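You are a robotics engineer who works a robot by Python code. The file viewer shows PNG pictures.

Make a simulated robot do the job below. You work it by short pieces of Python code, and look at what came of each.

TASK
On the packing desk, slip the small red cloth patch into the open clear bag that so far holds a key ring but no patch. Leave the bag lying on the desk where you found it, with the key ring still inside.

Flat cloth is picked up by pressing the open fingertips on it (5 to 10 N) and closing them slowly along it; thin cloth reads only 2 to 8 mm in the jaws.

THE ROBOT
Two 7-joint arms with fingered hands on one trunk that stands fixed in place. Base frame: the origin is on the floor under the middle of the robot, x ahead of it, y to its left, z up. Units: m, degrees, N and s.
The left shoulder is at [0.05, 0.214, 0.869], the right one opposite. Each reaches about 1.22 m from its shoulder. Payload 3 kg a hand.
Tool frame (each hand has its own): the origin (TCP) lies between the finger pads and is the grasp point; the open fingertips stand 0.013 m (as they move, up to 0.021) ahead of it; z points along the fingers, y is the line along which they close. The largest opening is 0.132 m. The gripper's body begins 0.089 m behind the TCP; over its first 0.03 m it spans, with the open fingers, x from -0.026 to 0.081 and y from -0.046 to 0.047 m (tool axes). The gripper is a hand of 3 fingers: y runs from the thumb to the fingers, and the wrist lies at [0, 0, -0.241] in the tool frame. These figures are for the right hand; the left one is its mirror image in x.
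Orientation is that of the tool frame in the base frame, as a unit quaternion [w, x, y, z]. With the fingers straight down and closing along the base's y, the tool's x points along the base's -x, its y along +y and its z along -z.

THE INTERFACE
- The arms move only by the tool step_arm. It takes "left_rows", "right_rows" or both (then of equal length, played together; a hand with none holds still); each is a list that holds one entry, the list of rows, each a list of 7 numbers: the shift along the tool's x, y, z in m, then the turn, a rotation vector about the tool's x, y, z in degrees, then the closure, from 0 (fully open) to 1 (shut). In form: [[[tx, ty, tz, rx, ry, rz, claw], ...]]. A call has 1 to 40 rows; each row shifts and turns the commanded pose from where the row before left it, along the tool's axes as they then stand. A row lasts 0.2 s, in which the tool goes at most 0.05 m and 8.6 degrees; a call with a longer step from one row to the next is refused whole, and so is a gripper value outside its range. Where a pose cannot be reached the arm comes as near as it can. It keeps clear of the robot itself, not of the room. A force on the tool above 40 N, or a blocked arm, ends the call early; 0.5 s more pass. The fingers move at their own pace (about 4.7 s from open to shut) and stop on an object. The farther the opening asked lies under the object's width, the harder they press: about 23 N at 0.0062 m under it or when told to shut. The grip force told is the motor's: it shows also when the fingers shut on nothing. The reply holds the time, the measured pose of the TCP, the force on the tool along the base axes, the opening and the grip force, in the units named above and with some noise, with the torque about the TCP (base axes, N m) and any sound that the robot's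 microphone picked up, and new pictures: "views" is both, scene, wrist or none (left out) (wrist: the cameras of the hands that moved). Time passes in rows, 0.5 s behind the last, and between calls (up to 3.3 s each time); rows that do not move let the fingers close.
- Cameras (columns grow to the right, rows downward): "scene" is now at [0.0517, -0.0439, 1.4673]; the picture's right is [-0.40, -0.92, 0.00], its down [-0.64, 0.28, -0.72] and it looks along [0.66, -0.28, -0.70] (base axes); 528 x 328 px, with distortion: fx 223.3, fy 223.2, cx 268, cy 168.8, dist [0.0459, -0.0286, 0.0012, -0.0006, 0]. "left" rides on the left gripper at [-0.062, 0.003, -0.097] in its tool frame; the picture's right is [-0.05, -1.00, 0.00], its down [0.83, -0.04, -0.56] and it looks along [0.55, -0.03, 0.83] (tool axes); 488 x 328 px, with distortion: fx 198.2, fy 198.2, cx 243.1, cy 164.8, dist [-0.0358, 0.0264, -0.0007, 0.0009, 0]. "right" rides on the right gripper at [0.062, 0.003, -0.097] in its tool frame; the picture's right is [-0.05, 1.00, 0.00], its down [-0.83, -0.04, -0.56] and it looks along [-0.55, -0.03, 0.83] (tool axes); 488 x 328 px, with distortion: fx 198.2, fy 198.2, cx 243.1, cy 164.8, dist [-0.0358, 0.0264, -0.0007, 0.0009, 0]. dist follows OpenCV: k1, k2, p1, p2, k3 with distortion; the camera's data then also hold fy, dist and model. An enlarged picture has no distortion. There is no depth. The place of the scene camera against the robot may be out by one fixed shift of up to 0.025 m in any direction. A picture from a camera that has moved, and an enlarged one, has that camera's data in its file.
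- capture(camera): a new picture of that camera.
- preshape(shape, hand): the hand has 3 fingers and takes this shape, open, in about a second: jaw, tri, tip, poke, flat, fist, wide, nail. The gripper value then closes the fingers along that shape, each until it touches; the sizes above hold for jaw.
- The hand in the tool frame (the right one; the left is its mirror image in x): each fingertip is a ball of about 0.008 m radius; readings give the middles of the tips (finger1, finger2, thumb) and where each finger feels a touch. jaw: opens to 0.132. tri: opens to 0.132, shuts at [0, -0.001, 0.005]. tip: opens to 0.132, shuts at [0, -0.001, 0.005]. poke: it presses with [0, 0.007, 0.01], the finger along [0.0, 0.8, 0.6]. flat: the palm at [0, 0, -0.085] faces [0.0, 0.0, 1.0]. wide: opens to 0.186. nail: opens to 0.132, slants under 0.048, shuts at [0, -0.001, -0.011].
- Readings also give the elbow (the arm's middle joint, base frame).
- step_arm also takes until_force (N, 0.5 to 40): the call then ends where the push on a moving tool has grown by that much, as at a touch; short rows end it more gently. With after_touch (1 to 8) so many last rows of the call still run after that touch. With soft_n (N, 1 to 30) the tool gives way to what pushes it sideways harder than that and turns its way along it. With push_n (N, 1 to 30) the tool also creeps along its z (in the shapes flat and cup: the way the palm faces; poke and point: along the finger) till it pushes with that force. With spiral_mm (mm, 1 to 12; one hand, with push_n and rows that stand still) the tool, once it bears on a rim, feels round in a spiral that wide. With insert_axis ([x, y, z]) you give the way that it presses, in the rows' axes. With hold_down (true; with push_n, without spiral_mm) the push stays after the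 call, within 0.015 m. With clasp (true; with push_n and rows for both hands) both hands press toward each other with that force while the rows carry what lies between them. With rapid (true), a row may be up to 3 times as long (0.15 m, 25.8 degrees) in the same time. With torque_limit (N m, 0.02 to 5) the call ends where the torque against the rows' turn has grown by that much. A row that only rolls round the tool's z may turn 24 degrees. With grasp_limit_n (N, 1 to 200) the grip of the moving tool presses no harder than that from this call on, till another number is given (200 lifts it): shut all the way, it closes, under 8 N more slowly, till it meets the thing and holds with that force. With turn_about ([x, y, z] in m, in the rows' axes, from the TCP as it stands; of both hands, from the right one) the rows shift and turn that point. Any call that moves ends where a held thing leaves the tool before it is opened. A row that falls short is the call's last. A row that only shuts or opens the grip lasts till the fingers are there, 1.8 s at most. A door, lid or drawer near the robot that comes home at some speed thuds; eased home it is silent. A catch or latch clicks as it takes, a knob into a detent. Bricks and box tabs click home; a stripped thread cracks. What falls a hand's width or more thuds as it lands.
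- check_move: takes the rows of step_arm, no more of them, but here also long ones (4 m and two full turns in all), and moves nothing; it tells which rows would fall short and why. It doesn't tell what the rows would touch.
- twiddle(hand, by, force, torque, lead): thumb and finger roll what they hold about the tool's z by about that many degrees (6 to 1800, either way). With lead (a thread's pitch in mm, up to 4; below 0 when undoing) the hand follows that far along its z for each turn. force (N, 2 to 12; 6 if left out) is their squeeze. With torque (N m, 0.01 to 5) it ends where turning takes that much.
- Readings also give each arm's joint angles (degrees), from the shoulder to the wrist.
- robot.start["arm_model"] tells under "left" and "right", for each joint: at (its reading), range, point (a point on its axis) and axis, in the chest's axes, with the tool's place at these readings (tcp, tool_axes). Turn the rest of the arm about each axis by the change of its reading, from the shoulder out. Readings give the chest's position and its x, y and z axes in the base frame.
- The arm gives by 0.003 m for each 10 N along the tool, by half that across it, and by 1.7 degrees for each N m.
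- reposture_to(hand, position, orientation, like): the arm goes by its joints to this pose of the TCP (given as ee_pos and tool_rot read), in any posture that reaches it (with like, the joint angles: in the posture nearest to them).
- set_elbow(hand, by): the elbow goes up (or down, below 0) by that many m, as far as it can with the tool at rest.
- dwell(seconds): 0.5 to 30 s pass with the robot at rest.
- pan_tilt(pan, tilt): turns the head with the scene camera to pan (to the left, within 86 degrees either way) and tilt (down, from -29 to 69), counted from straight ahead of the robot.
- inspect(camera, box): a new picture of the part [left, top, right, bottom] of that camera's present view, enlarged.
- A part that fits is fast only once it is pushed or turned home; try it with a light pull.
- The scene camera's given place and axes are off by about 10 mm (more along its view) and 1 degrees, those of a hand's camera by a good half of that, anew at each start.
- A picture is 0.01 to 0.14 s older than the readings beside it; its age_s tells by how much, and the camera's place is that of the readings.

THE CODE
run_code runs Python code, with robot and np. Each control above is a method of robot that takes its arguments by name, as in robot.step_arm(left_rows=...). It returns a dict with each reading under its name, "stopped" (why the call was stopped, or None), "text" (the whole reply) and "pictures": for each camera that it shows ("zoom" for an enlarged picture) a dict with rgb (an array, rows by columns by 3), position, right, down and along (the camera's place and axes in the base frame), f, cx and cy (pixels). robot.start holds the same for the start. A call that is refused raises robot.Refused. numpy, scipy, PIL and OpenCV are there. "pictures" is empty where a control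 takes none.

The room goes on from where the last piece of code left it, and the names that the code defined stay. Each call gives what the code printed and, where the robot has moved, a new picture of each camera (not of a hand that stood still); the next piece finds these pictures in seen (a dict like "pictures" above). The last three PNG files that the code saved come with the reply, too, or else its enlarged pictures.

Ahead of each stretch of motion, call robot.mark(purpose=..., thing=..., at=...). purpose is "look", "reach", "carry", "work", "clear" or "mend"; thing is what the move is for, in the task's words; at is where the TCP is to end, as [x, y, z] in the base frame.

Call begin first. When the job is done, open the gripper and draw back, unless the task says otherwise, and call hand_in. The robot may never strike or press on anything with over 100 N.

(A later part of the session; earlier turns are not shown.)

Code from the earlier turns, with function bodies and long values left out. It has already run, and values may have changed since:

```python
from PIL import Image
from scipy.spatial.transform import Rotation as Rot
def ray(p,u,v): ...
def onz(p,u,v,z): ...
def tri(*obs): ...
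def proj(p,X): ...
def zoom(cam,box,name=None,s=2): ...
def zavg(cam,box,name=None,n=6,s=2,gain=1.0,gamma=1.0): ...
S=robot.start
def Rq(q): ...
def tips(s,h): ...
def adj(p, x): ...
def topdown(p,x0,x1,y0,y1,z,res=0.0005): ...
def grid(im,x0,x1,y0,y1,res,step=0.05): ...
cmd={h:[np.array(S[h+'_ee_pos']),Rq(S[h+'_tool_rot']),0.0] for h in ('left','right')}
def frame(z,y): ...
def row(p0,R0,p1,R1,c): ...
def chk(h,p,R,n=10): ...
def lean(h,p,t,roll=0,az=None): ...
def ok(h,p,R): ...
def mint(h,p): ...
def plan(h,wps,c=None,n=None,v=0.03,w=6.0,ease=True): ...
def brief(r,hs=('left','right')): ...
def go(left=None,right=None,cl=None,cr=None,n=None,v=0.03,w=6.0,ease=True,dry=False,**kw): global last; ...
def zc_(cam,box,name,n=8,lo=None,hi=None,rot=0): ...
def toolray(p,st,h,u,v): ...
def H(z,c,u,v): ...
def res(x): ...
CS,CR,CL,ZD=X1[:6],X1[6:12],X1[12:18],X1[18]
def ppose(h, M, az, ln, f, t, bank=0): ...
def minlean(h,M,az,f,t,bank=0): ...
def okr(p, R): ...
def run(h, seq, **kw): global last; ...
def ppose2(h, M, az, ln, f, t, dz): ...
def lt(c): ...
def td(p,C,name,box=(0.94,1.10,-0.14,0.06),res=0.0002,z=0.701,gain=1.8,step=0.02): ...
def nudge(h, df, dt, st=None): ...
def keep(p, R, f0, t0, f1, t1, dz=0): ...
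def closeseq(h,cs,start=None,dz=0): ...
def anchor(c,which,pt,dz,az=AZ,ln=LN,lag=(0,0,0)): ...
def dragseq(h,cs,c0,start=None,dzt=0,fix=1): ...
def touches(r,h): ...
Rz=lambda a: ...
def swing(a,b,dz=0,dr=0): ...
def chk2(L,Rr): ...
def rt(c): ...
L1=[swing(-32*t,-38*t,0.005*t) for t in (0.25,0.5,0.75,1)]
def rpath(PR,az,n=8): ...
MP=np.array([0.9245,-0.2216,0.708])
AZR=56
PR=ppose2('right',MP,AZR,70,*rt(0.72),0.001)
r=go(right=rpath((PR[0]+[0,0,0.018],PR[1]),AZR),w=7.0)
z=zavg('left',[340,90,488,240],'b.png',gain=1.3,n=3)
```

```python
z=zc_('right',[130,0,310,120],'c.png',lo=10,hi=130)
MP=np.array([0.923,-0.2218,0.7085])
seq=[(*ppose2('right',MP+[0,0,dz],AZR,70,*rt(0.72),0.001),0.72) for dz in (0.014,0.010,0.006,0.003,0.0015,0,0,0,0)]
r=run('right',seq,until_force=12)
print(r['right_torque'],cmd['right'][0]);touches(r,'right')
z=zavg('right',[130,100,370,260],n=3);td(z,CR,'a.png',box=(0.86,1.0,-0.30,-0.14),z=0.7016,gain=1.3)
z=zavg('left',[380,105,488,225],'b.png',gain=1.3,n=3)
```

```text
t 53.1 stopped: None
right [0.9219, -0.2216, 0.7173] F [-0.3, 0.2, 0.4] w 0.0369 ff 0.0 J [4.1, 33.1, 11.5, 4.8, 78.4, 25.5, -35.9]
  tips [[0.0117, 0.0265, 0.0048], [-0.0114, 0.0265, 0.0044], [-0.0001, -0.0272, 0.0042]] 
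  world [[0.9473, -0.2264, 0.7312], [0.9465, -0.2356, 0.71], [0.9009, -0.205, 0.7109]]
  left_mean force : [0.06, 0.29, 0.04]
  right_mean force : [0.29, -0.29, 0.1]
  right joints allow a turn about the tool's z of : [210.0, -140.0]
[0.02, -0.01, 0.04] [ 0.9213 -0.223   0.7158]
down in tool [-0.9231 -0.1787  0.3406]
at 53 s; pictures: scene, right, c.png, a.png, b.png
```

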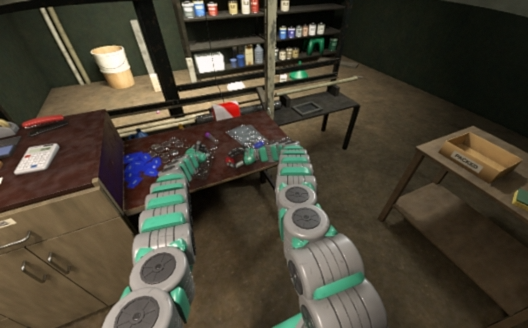

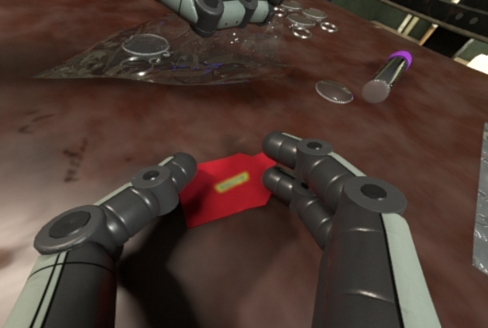

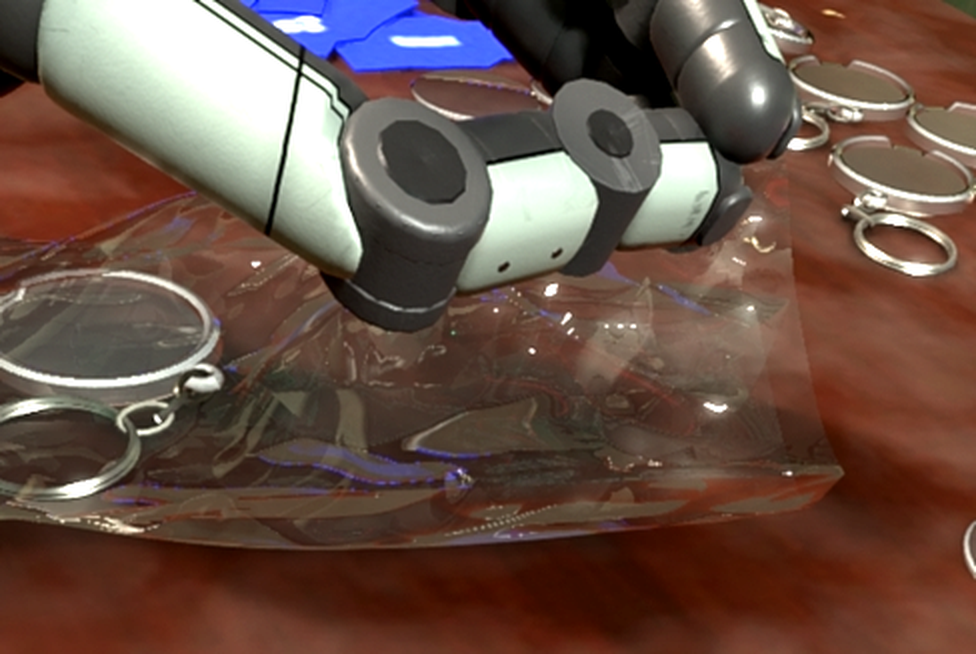

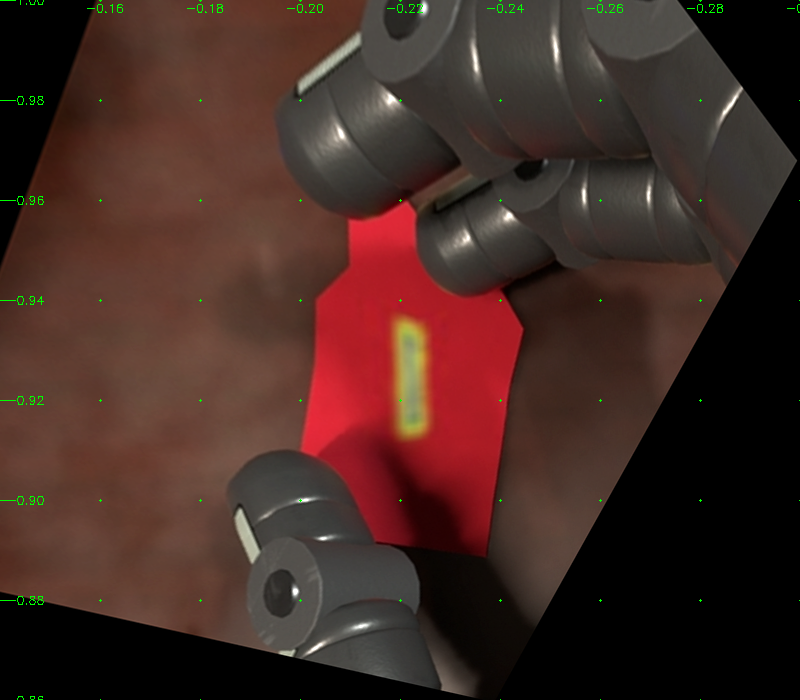

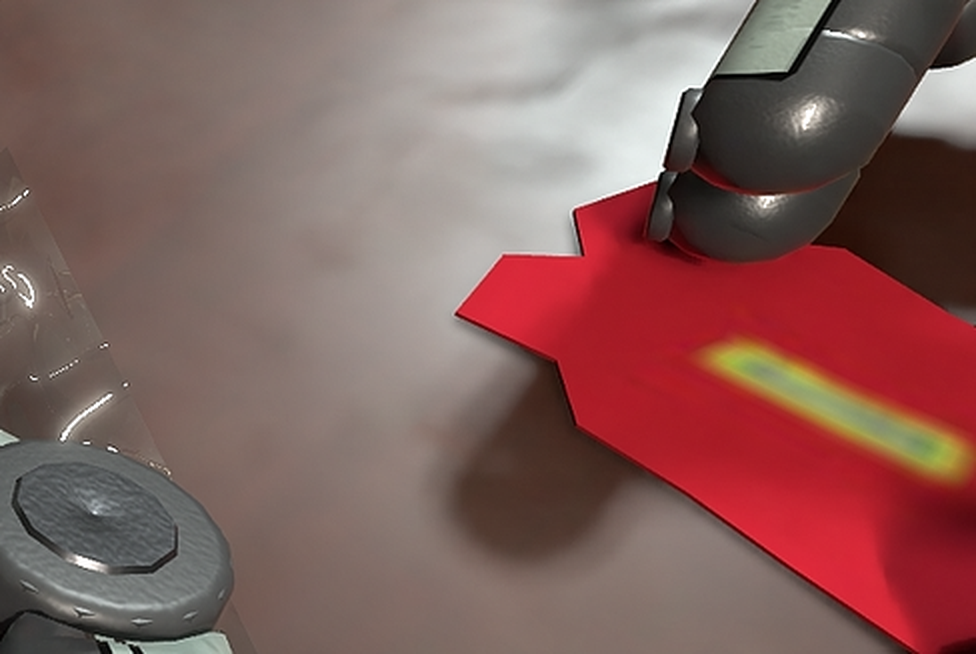

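```python
st=nudge('right',-0.0027,-0.0023)
r=run('right',[st]*4)
print(r['right_torque'],cmd['right'][0]);touches(r,'right')
def share(r,h):
    T=tips(r,h)-np.array(r[h+'_ee_pos']);F=np.array(r.get(h+'_mean force',r[h+'_force']));tq=np.array(r[h+'_torque'])
    d=T[1]-T[2];L=np.linalg.norm(d);d/=L;ax=np.cross(d,[0,0,1]);m=(T[1]+T[2])/2-[0,0,0.008]
    df=(tq-np.cross(m,F))@ax/(L/2);print('finger %.1f thumb %.1f'%((F[2]+df)/2,(F[2]-df)/2))
share(r,'right')
```

```text
t 54.0 stopped: None
right [0.922, -0.221, 0.7169] F [0.2, 0.2, 1.8] w 0.0369 ff 0.1 J [4.3, 33.3, 11.3, 4.6, 78.4, 25.6, -35.1]
  tips [[0.0117, 0.0265, 0.0048], [-0.0114, 0.0265, 0.0044], [-0.0001, -0.0272, 0.0042]] 
  world [[0.9475, -0.2259, 0.7306], [0.9465, -0.2349, 0.7094], [0.901, -0.2044, 0.7108]]
  left_mean force : [-0.54, 0.19, 0.05]
  right_mean force : [-0.05, 0.15, 0.55]
  right joints allow a turn about the tool's z of : [210.0, -140.0]
[-0.01, -0.03, -0.05] [ 0.9213 -0.2231  0.7133]
down in tool [-0.9252 -0.1697  0.3393]
finger 0.9 thumb -0.3
at 54 s; pictures: scene
```

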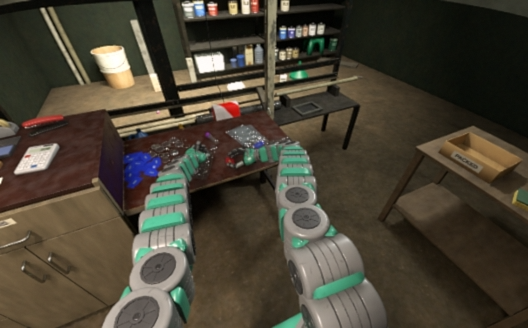

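```python
z=zavg('scene',[215,120,325,190],'a.png',gain=1.5,n=3)
z=zavg('left',[380,105,488,225],'b.png',gain=1.3,n=3)
def fk(h,J):
    m=S['arm_model'][h];P=np.array(m['point'],float);A=np.array(m['axis'],float);tcp=np.array(m['tcp']);P=np.vstack([P,tcp])
    for i in range(7):
        Q=Rot.from_rotvec(A[i]*np.radians(J[i]-m['at'][i]))
        P[i+1:]=P[i]+Q.apply(P[i+1:]-P[i]);A[i+1:]=Q.apply(A[i+1:]) if i<6 else A[i+1:]
    return P+np.array(S['chest position'])
print(fk('right',last['right_joint angles']))
```

```text
[[ 0.0513 -0.2138  0.8686]
 [ 0.0774 -0.2157  1.1026]
 [ 0.2265 -0.2231  1.0765]
 [ 0.3851 -0.3171  0.882 ]
 [ 0.4441 -0.3492  0.847 ]
 [ 0.6219 -0.3642  0.7391]
 [ 0.653  -0.3171  0.7186]
 [ 0.7468 -0.1749  0.6567]]
at 54 s; pictures: a.png, b.png
```

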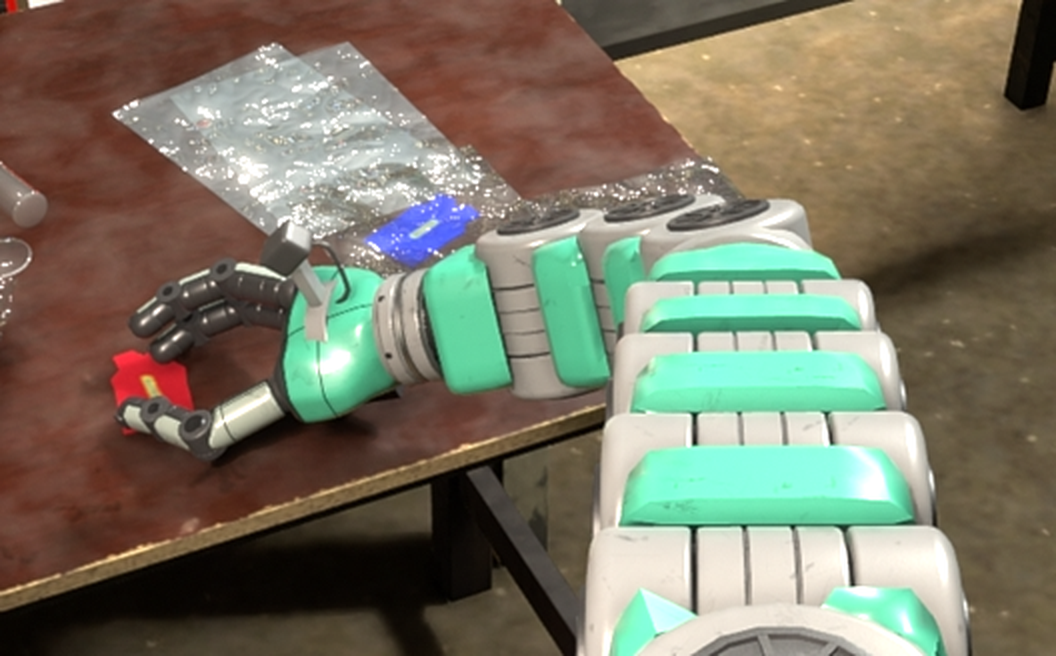

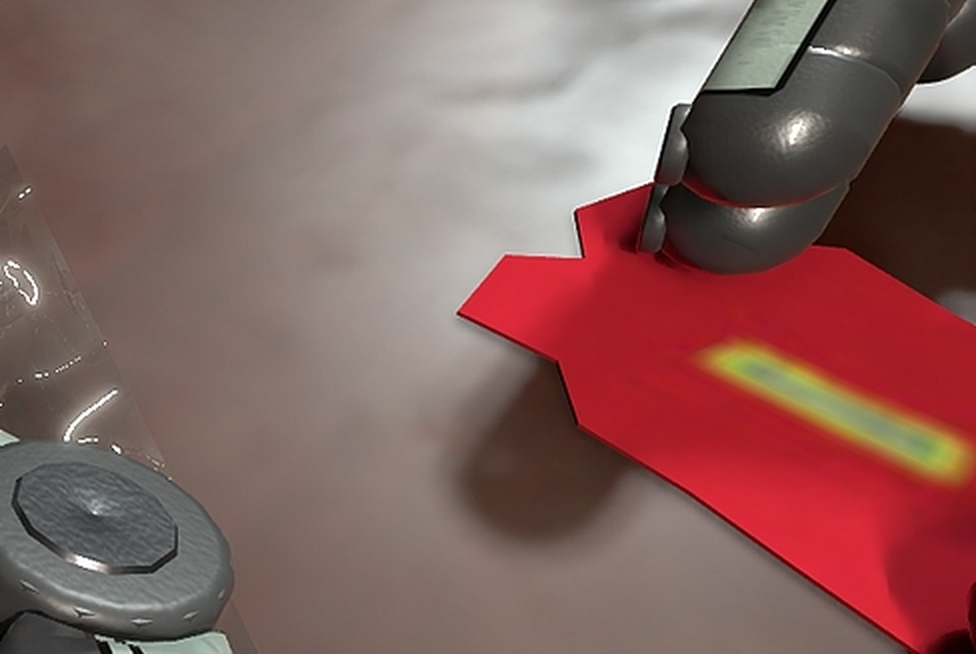

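```python
st=nudge('right',-0.0018,-0.0022)
r=run('right',[st]*5)
print(r['right_torque'],cmd['right'][0]);touches(r,'right');share(r,'right')
```

```text
t 55.1 stopped: None
right [0.9224, -0.2223, 0.715] F [0.0, 0.3, 5.9] w 0.0368 ff 0.2 J [4.1, 33.3, 11.5, 4.6, 78.7, 25.6, -35.9]
  tips [[0.0117, 0.0265, 0.0048], [-0.0119, 0.026, 0.0051], [-0.0001, -0.0272, 0.0042]] 
  world [[0.9478, -0.2272, 0.729], [0.9469, -0.2357, 0.707], [0.9015, -0.2056, 0.7086]]
  left_mean force : [-0.28, 0.0, 0.15]
  right_mean force : [-0.5, 0.04, 4.37]
  right joints allow a turn about the tool's z of : [210.0, -140.0]
[0.02, -0.04, -0.02] [ 0.9213 -0.223   0.7113]
down in tool [-0.9237 -0.1807  0.3377]
finger 2.7 thumb 1.7
at 55 s; pictures: scene
```

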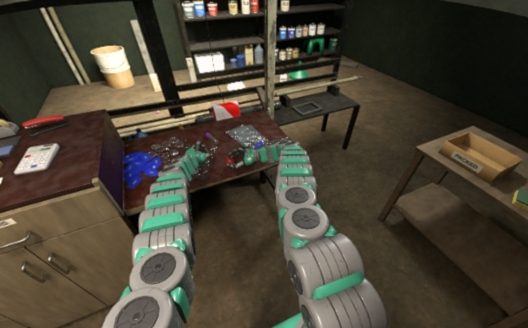

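```python
robot.mark(purpose='work',thing='red cloth patch',at=[0.922,-0.222,0.715])
st=nudge('right',0.0,-0.0006)
r=run('right',closeseq('right',[0.72,0.75,0.78,0.81,0.84,0.87,0.87,0.87,0.87],start=st))
print(r['right_torque'],cmd['right'][0]);touches(r,'right');share(r,'right')
z=zavg('right',[150,110,330,230],'a.png',gain=1.4,n=3)
z=zavg('left',[380,115,488,235],'b.png',gain=1.3,n=3)
```

```text
t 57.9 stopped: stopped in row 9 (right hand): the held thing left the tool; the commanded pose is now the measured one
right [0.9222, -0.2223, 0.7152] F [0.7, -1.0, 4.1] w 0.0167 ff 0.0 J [1.9, 33.2, 12.9, 4.9, 79.0, 25.5, -43.9]
  tips [[0.012, 0.0164, 0.0054], [-0.012, 0.0171, 0.0061], [0.0001, -0.0165, 0.0037]] 
  world [[0.938, -0.2201, 0.729], [0.9408, -0.2306, 0.7075], [0.9103, -0.212, 0.7091]]
  left_mean force : [0.14, 0.04, -0.24]
  right_mean force : [-0.17, -0.14, 5.51]
  right joints allow a turn about the tool's z of : [210.0, -140.0]
  stopped in row 9 (right hand) : the held thing left the tool; the commanded pose is now the measured one
[0.04, 0.0, -0.02] [ 0.9222 -0.2223  0.7152]
down in tool [-0.892  -0.2982  0.3397]
finger 1.8 thumb 3.7
at 58 s; pictures: scene, right, a.png, b.png
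```

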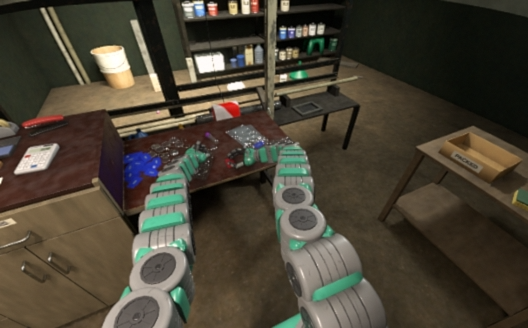

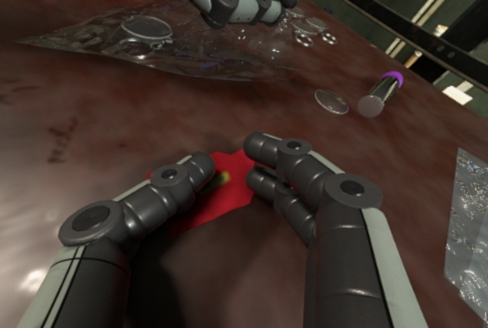

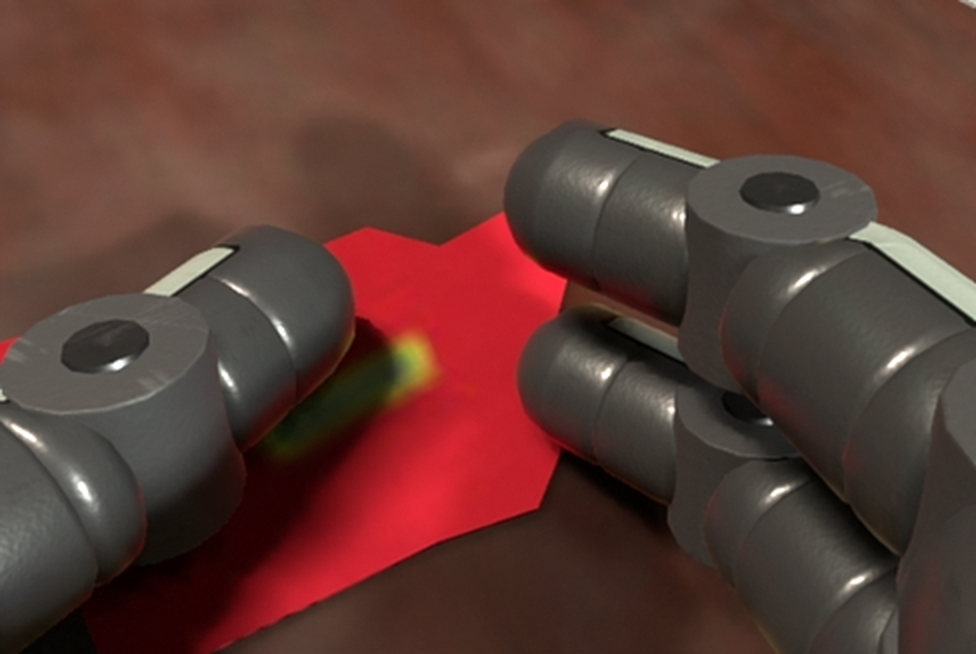

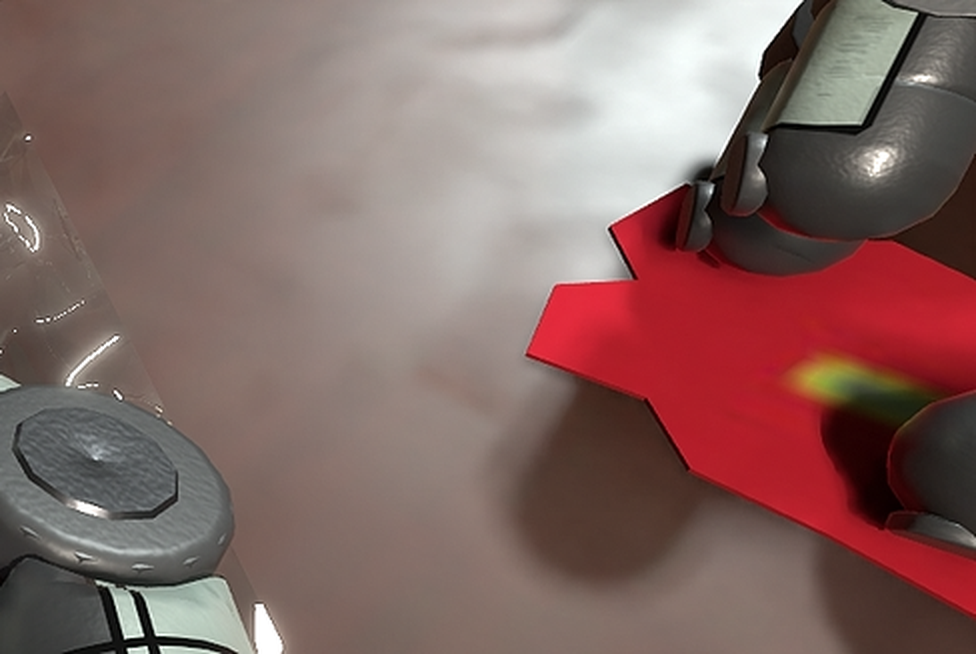

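```python
z=zavg('right',[110,100,370,274],n=3);td(z,CR,'a.png',box=(0.86,1.0,-0.30,-0.14),z=0.7016,gain=1.5)
z=zavg('scene',[218,150,254,172],'b.png',gain=1.6,n=5)
z=zavg('left',[436,170,488,222],'c.png',gain=1.6,n=5)
```

```text
at 58 s; pictures: a.png, b.png, c.png
```

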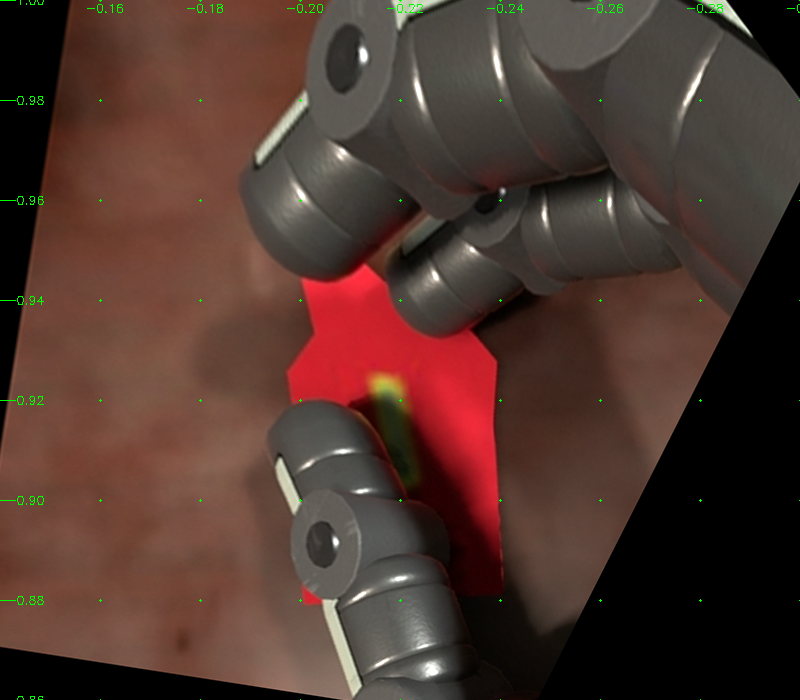

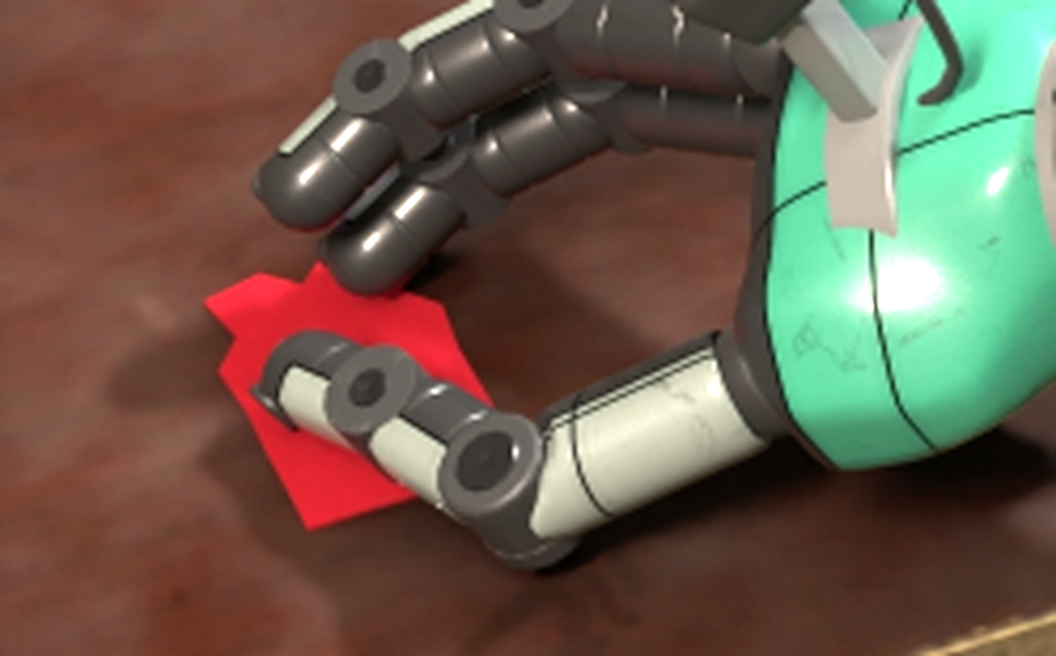

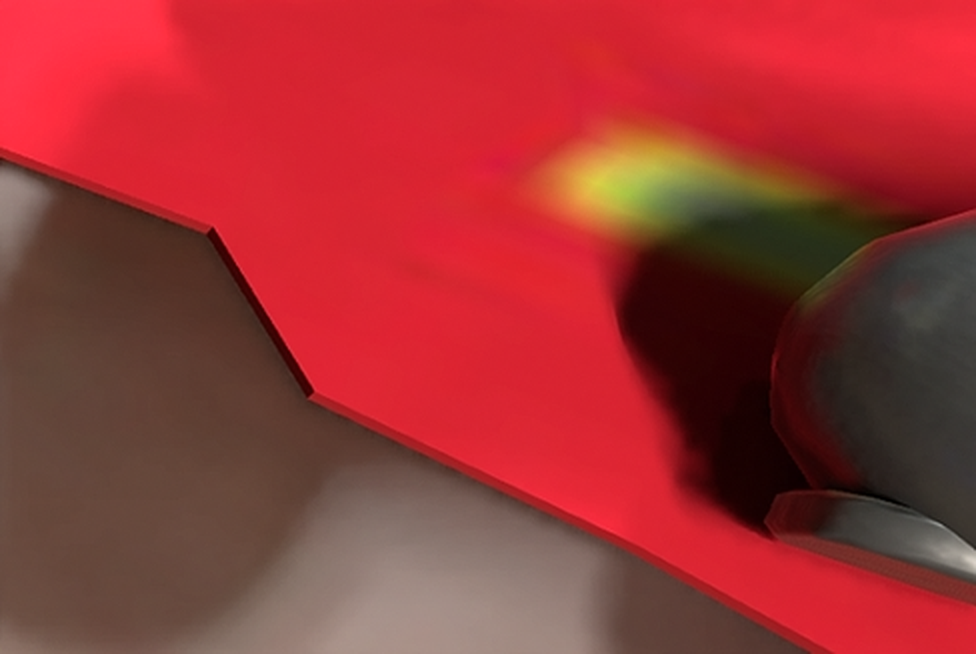

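```python
def anchR(c,pt,dz,az,ln):
    f,t=map(np.array,rt(c));p,R=ppose2('right',[0,0,0],az,ln,f,t,dz)
    return np.array(pt)-R.apply(f),R,c
FP=np.array([0.9403,-0.2315,0.7075])
robot.mark(purpose='mend',thing='red cloth patch',at=[0.916,-0.22,0.713])
seq=[anchR(c,FP+[0,0,z_],dz,az,ln) for c,z_,dz,az,ln in [(0.87,0,0.0035,56,70),(0.83,0,0.004,57,71),(0.795,0,0.004,58,72),(0.76,0,0.004,59,73),(0.725,0,0.003,59,73),(0.725,-0.001,0.001,59,73),(0.725,-0.002,0.0005,59,73)]]
r=run('right',seq+[seq[-1]]*3)
if r:
  print(r['right_torque'],cmd['right'][0]);touches(r,'right');share(r,'right')
  z=zavg('right',[110,100,370,274],n=3);td(z,CR,'a.png',box=(0.86,1.0,-0.30,-0.14),z=0.7016,gain=1.5)
  z=zavg('scene',[218,150,254,172],'b.png',gain=1.6,n=5)
```

```text
t 60.4 stopped: None
right [0.9154, -0.218, 0.7148] F [0.6, 0.2, 11.5] w 0.0359 ff 0.2 J [9.7, 33.8, 8.1, 4.3, 80.6, 26.2, -38.1]
  tips [[0.0119, 0.0257, 0.005], [-0.012, 0.0279, 0.0056], [-0.0001, -0.0257, 0.0045]] 
  world [[0.9398, -0.2216, 0.7295], [0.9426, -0.2305, 0.7074], [0.8954, -0.2025, 0.7083]]
  left_mean force : [0.17, -0.23, 0.19]
  right_mean force : [0.03, 0.86, 10.31]
  right_touch : [None, None, [-0.0073, -0.029, 0.0105]]
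  right joints allow a turn about the tool's z of : [210.0, -140.0]
[0.1, 0.12, -0.03] [ 0.9151 -0.2191  0.7124]
touch 2 [-0.0072 -0.0033  0.006 ] world [ 0.8958 -0.1986  0.6992]
down in tool [-0.9363 -0.1967  0.2908]
finger 2.0 thumb 8.3
at 60 s; pictures: scene, right, a.png, b.png
```

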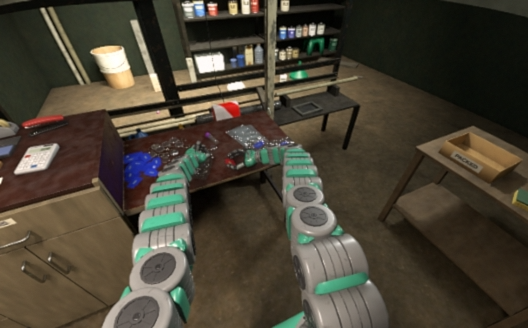

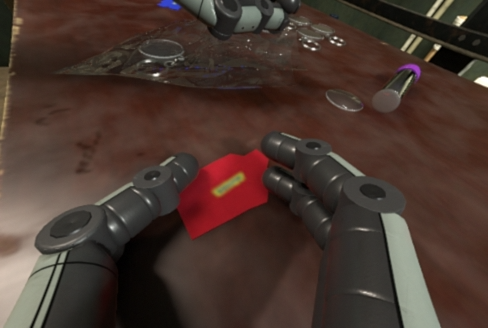

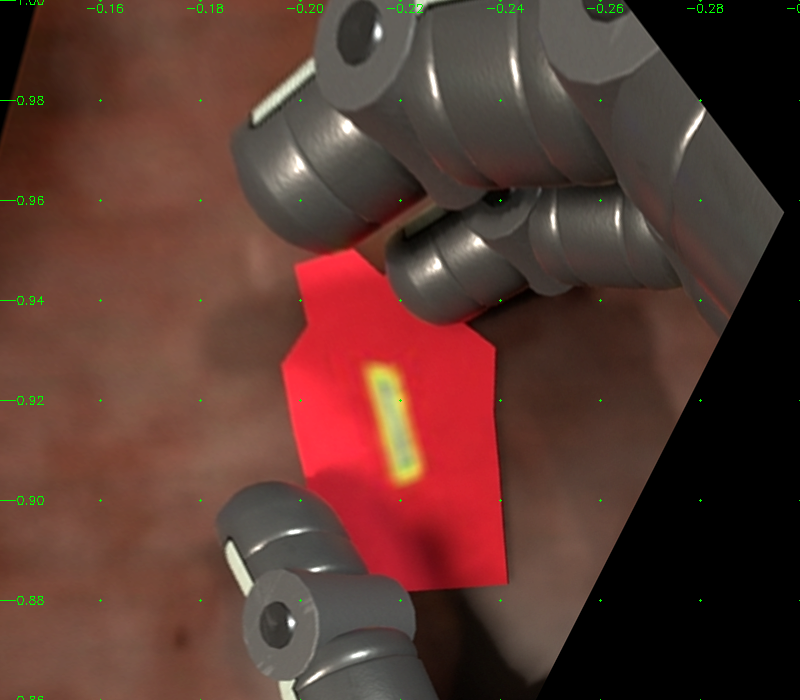

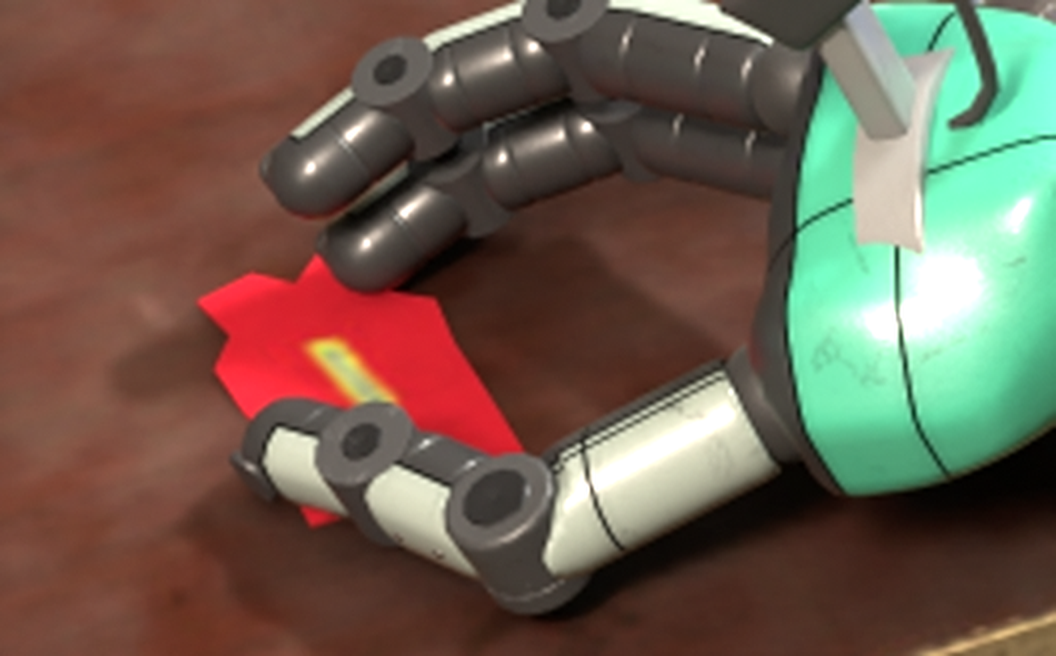

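```python
robot.mark(purpose='work',thing='red cloth patch',at=[0.915,-0.219,0.714])
st=nudge('right',-0.0004,0.0)
r=run('right',closeseq('right',[0.725,0.755,0.785,0.815,0.845,0.845,0.845,0.845],start=st))
print(r['right_torque'],cmd['right'][0]);touches(r,'right');share(r,'right')
z=zavg('right',[150,110,330,230],'a.png',gain=1.4,n=3)
z=zavg('scene',[218,150,254,172],'b.png',gain=1.6,n=5)
```

```text
t 62.5 stopped: None
right [0.9159, -0.2194, 0.7145] F [1.3, -0.6, 10.1] w 0.0182 ff 0.0 J [9.0, 33.9, 8.7, 4.3, 80.9, 26.2, -43.1]
  tips [[0.0123, 0.0171, 0.005], [-0.0124, 0.0214, 0.0068], [-0.0002, -0.0163, 0.0027]] 
  world [[0.9319, -0.2181, 0.729], [0.9389, -0.228, 0.707], [0.9033, -0.2102, 0.7091]]
  left_mean force : [-0.01, 0.15, 0.42]
  right_mean force : [-0.69, -0.78, 10.4]
  right joints allow a turn about the tool's z of : [210.0, -130.0]
[0.05, 0.08, 0.01] [ 0.9147 -0.2189  0.712 ]
down in tool [-0.918  -0.2728  0.2878]
finger 1.8 thumb 8.6
at 62 s; pictures: scene, right, a.png, b.png
```

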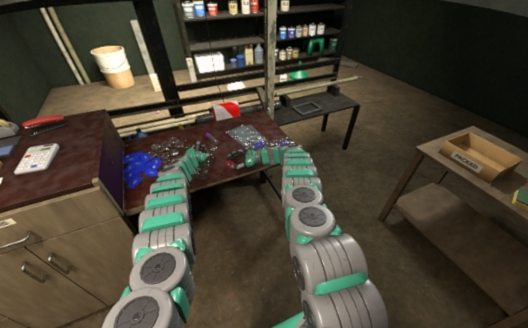

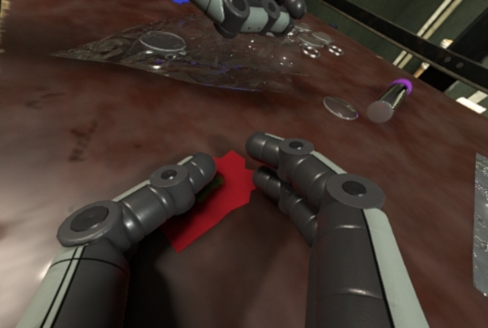

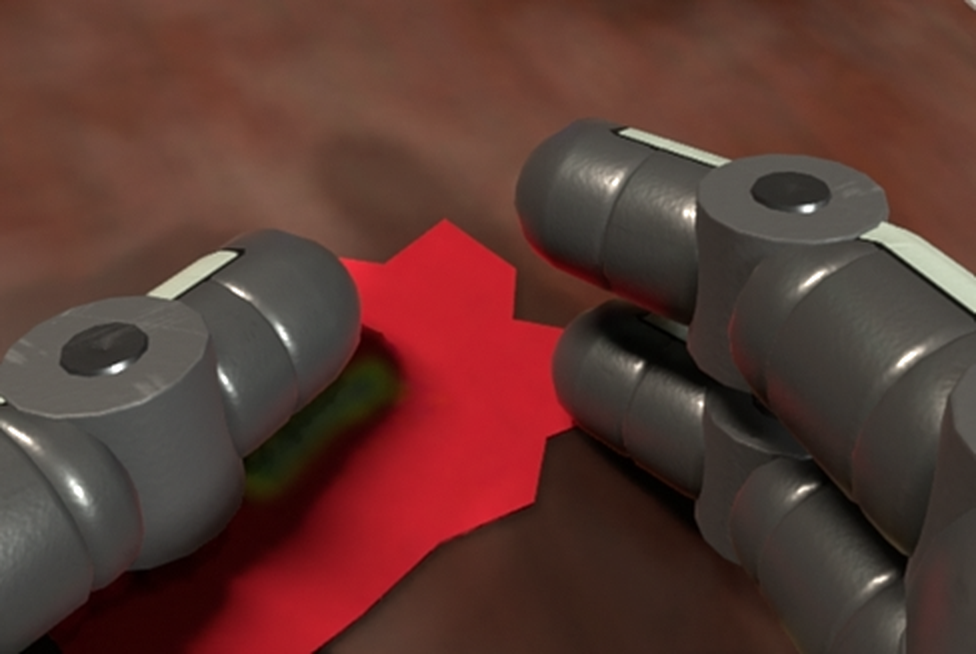

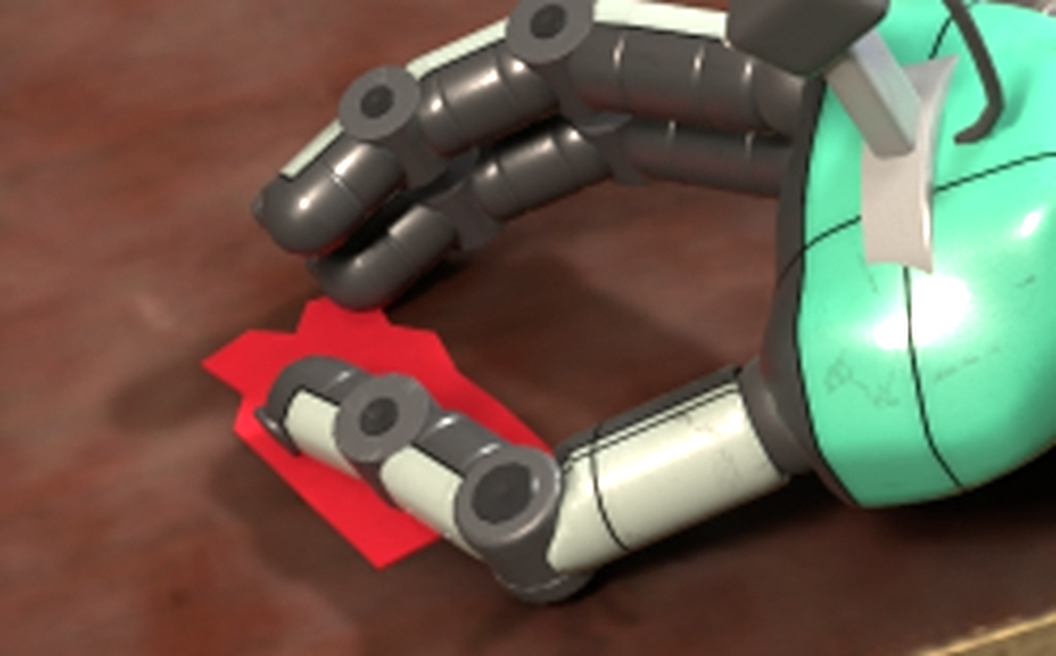

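```python
z=zavg('right',[60,80,400,308],n=3);td(z,CR,'a.png',box=(0.82,0.98,-0.30,-0.14),z=0.7016,gain=1.5)
z=zavg('scene',[205,140,285,190],n=4);td(z,CS,'b.png',box=(0.76,0.98,-0.34,-0.10),z=0.7003,gain=1.5,res=0.00025)
```

```text
at 62 s; pictures: a.png, b.png
```

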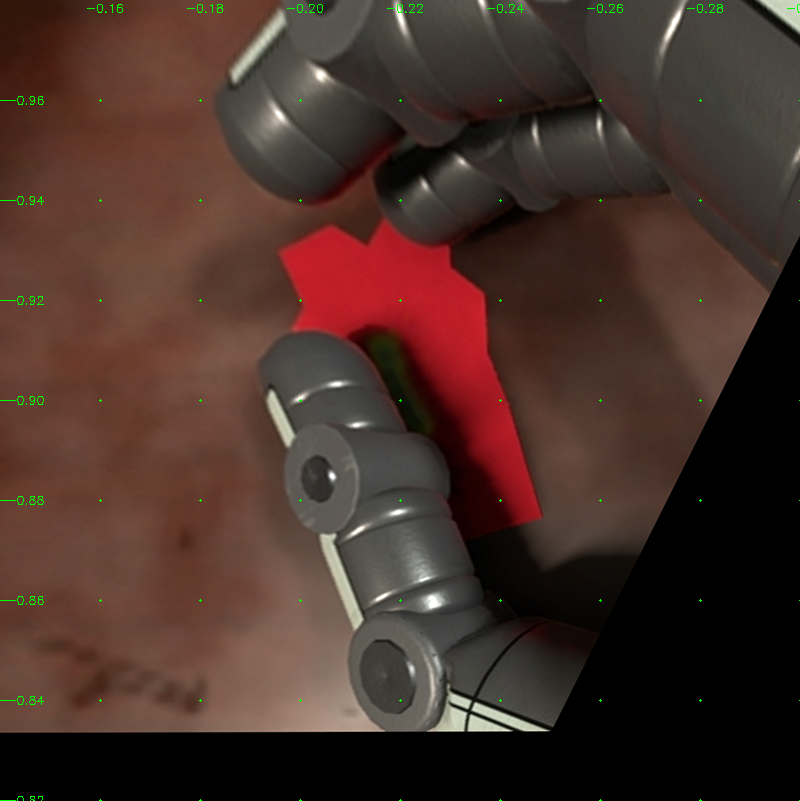

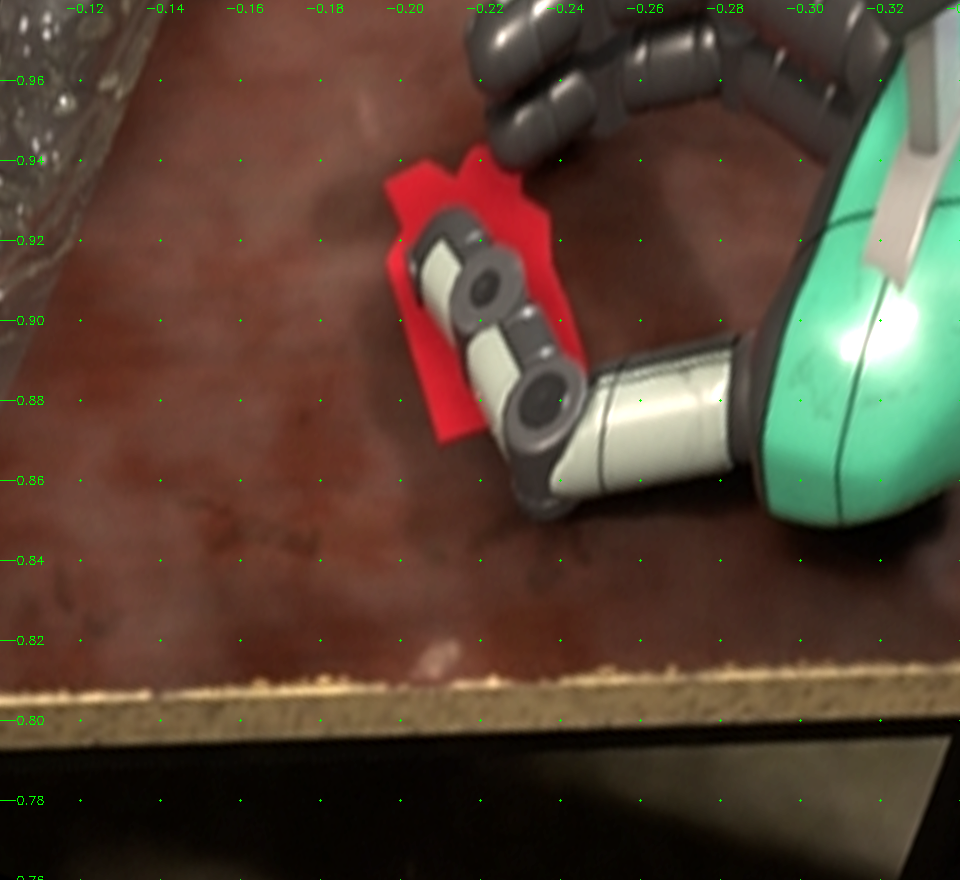

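```python
for ln in (90,80,70):
    a=np.radians(3);l=np.radians(ln)
    Re=frame([np.sin(l)*np.cos(a),np.sin(l)*np.sin(a),-np.cos(l)],[0,0,1])
    p0,R0,_=cmd['right'];rv=(R0.inv()*Re).as_rotvec()
    print(ln,chk2(None,[(np.array([0.81,-0.24,0.73]),R0)]+[(np.array([0.81-0.05*t,-0.25,0.75]),R0*Rot.from_rotvec(rv*t)) for t in (0.25,0.5,0.75,1)]+[(np.array([0.76,-0.25,0.70]),Re),(np.array([0.795,-0.25,0.70]),Re)]))
robot.mark(purpose='mend',thing='red cloth patch',at=[0.90,-0.21,0.716])
FP=np.array([0.917,-0.2195,0.7075])
seq=[anchR(0.845,pt,dz,58,ln) for pt,dz,ln in [([0.938,-0.228,0.710],0.003,72.5),([0.933,-0.226,0.713],0.004,72),([0.925,-0.2225,0.713],0.005,71),([0.919,-0.220,0.712],0.005,70),(FP+[0,0,0.002],0.005,70),(FP,0.005,70),(FP-[0,0,0.002],0.005,70)]]
r=run('right',seq+[seq[-1]]*3)
print(r['right_torque'],cmd['right'][0]);touches(r,'right');share(r,'right')
z=zavg('scene',[205,140,285,190],n=4);td(z,CS,'b.png',box=(0.76,0.98,-0.34,-0.10),z=0.7003,gain=1.5,res=0.00025)
```

```text
90 right hand would fall short: row 5, 6, 7 (row 5: joint 5, 7 at its end (1 is at the shoulder); short by 0.007 m and 12.0 degrees; another posture of the arm reaches the last pose)
80 right hand would fall short: row 5, 6, 7 (row 5: joint 5, 7 at its end (1 is at the shoulder); short by 0.006 m and 10.0 degrees; another posture of the arm reaches the last pose)
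70 right hand would fall short: row 5, 6, 7 (row 5: joint 5, 7 at its end (1 is at the shoulder); short by 0.004 m and 7.0 degrees; another posture of the arm reaches the last pose)
t 64.7 stopped: None
right [0.8989, -0.2095, 0.7166] F [-0.2, 0.3, 9.7] w 0.0203 ff 0.1 J [9.0, 32.0, 8.4, 6.5, 76.6, 25.8, -39.6]
  tips [[0.0123, 0.0171, 0.005], [-0.012, 0.0178, 0.0052], [0.0006, -0.0188, 0.004]] 
  world [[0.9165, -0.2084, 0.7291], [0.9169, -0.2175, 0.7066], [0.8842, -0.1977, 0.7128]]
  left_mean force : [0.02, -0.05, -0.08]
  right_mean force : [-0.33, 0.41, 8.93]
  right_touch : [None, [-0.0168, 0.0174, 0.0137], None]
  right joints allow a turn about the tool's z of : [210.0, -140.0]
[-0.03, -0.12, -0.04] [ 0.8991 -0.2107  0.7148]
touch 1 [-0.0048 -0.0004  0.0085] world [ 0.9204 -0.2122  0.6992]
down in tool [-0.9282 -0.1618  0.335 ]
finger 7.6 thumb 1.4
at 65 s; pictures: scene, right, b.png
```

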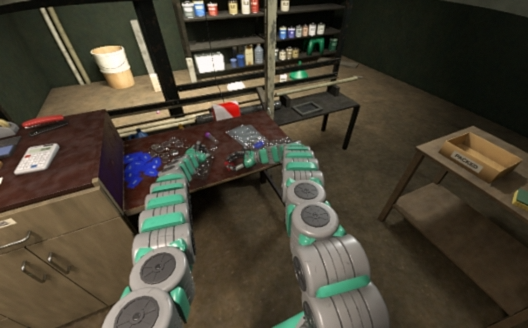

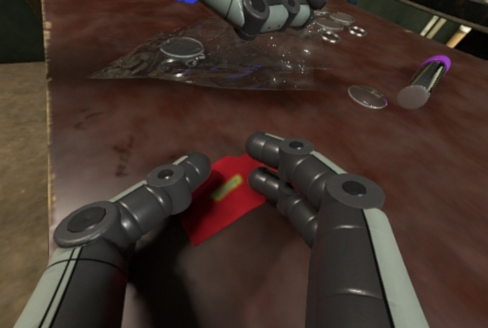

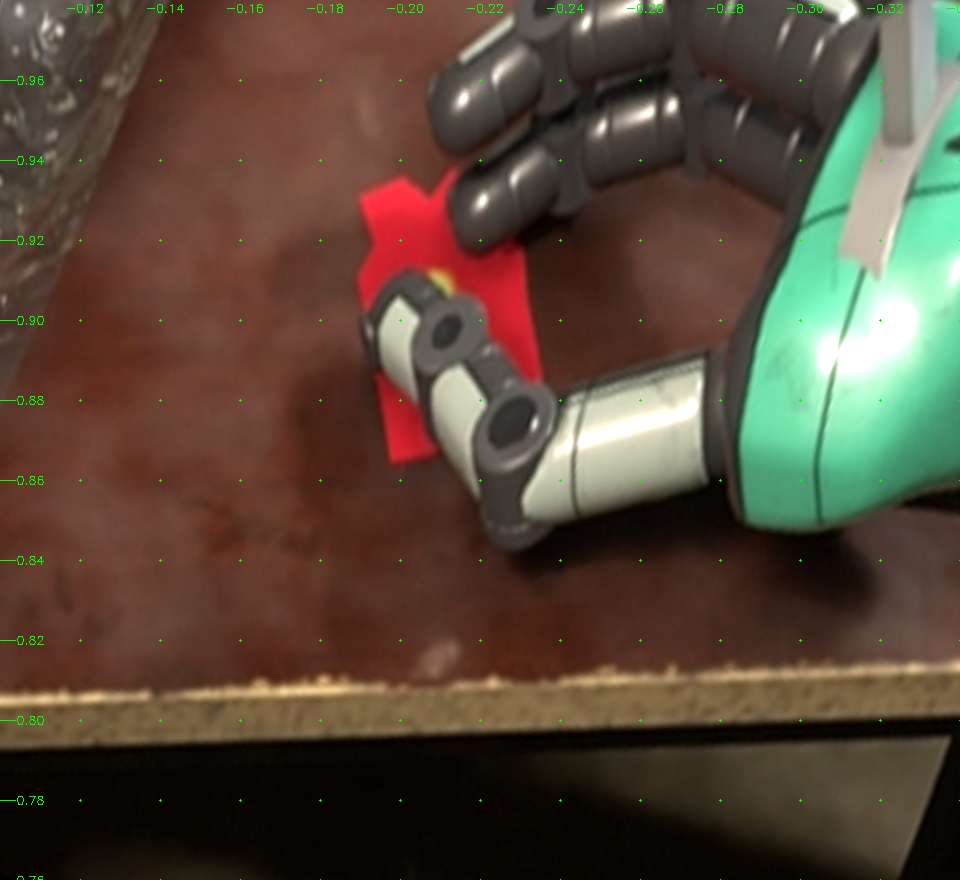

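```python
def edgeR(az,ln,up):
    a=np.radians(az);l=np.radians(ln)
    return frame([np.sin(l)*np.cos(a),np.sin(l)*np.sin(a),-np.cos(l)],[0,0,up])
for up in (-1,1):
 for az,ln in ((15,75),(25,75),(35,75),(25,85)):
    Re=edgeR(az,ln,up)
    p0,R0,_=cmd['right'];rv=(R0.inv()*Re).as_rotvec()
    print(up,az,ln,chk2(None,[(np.array([0.81,-0.24,0.73]),R0)]+[(np.array([0.81-0.05*t,-0.25,0.75]),R0*Rot.from_rotvec(rv*t)) for t in (0.25,0.5,0.75,1)]+[(np.array([0.76,-0.26,0.70]),Re),(np.array([0.795,-0.25,0.70]),Re)]))
p0,R0,c=cmd['right'];D=np.array([-0.05,-0.012,0])
robot.mark(purpose='work',thing='red cloth patch',at=[0.815,-0.23,0.716])
seq=[(p0+D*t+[0,0,0.0008],R0,c) for t in (0.04,0.12,0.24,0.37,0.5,0.63,0.76,0.88,0.96,1,1,1,1)]
r=run('right',seq)
print(r['right_torque'],cmd['right'][0]);touches(r,'right')
z=zavg('scene',[205,145,285,195],n=4);td(z,CS,'b.png',box=(0.74,0.96,-0.34,-0.10),z=0.7003,gain=1.5,res=0.00025)
```

```text
-1 15 75 every row is in reach
-1 25 75 every row is in reach
-1 35 75 every row is in reach
-1 25 85 every row is in reach
1 15 75 every row is in reach
1 25 75 every row is in reach
1 35 75 every row is in reach
1 25 85 every row is in reach
t 67.4 stopped: None
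right [0.8485, -0.2192, 0.7176] F [1.2, 1.4, 7.7] w 0.0203 ff 0.1 J [8.4, 29.2, 11.1, 11.4, 74.1, 25.5, -51.3]
  tips [[0.0123, 0.0171, 0.005], [-0.012, 0.0178, 0.0052], [0.0006, -0.0188, 0.004]] 
  world [[0.8661, -0.218, 0.7301], [0.8665, -0.2273, 0.7076], [0.8338, -0.2075, 0.7137]]
  left_mean force : [-0.3, 0.4, -0.15]
  right_mean force : [0.99, 0.58, 6.83]
  right_touch : [None, [-0.0157, 0.0171, 0.0133], None]
  right joints allow a turn about the tool's z of : [220.0, -140.0]
[-0.02, -0.13, 0.04] [ 0.8491 -0.2227  0.7156]
touch 1 [-0.0037 -0.0007  0.0081] world [ 0.8696 -0.2217  0.7013]
down in tool [-0.927  -0.1634  0.3377]
at 67 s; pictures: scene, right, b.png
```

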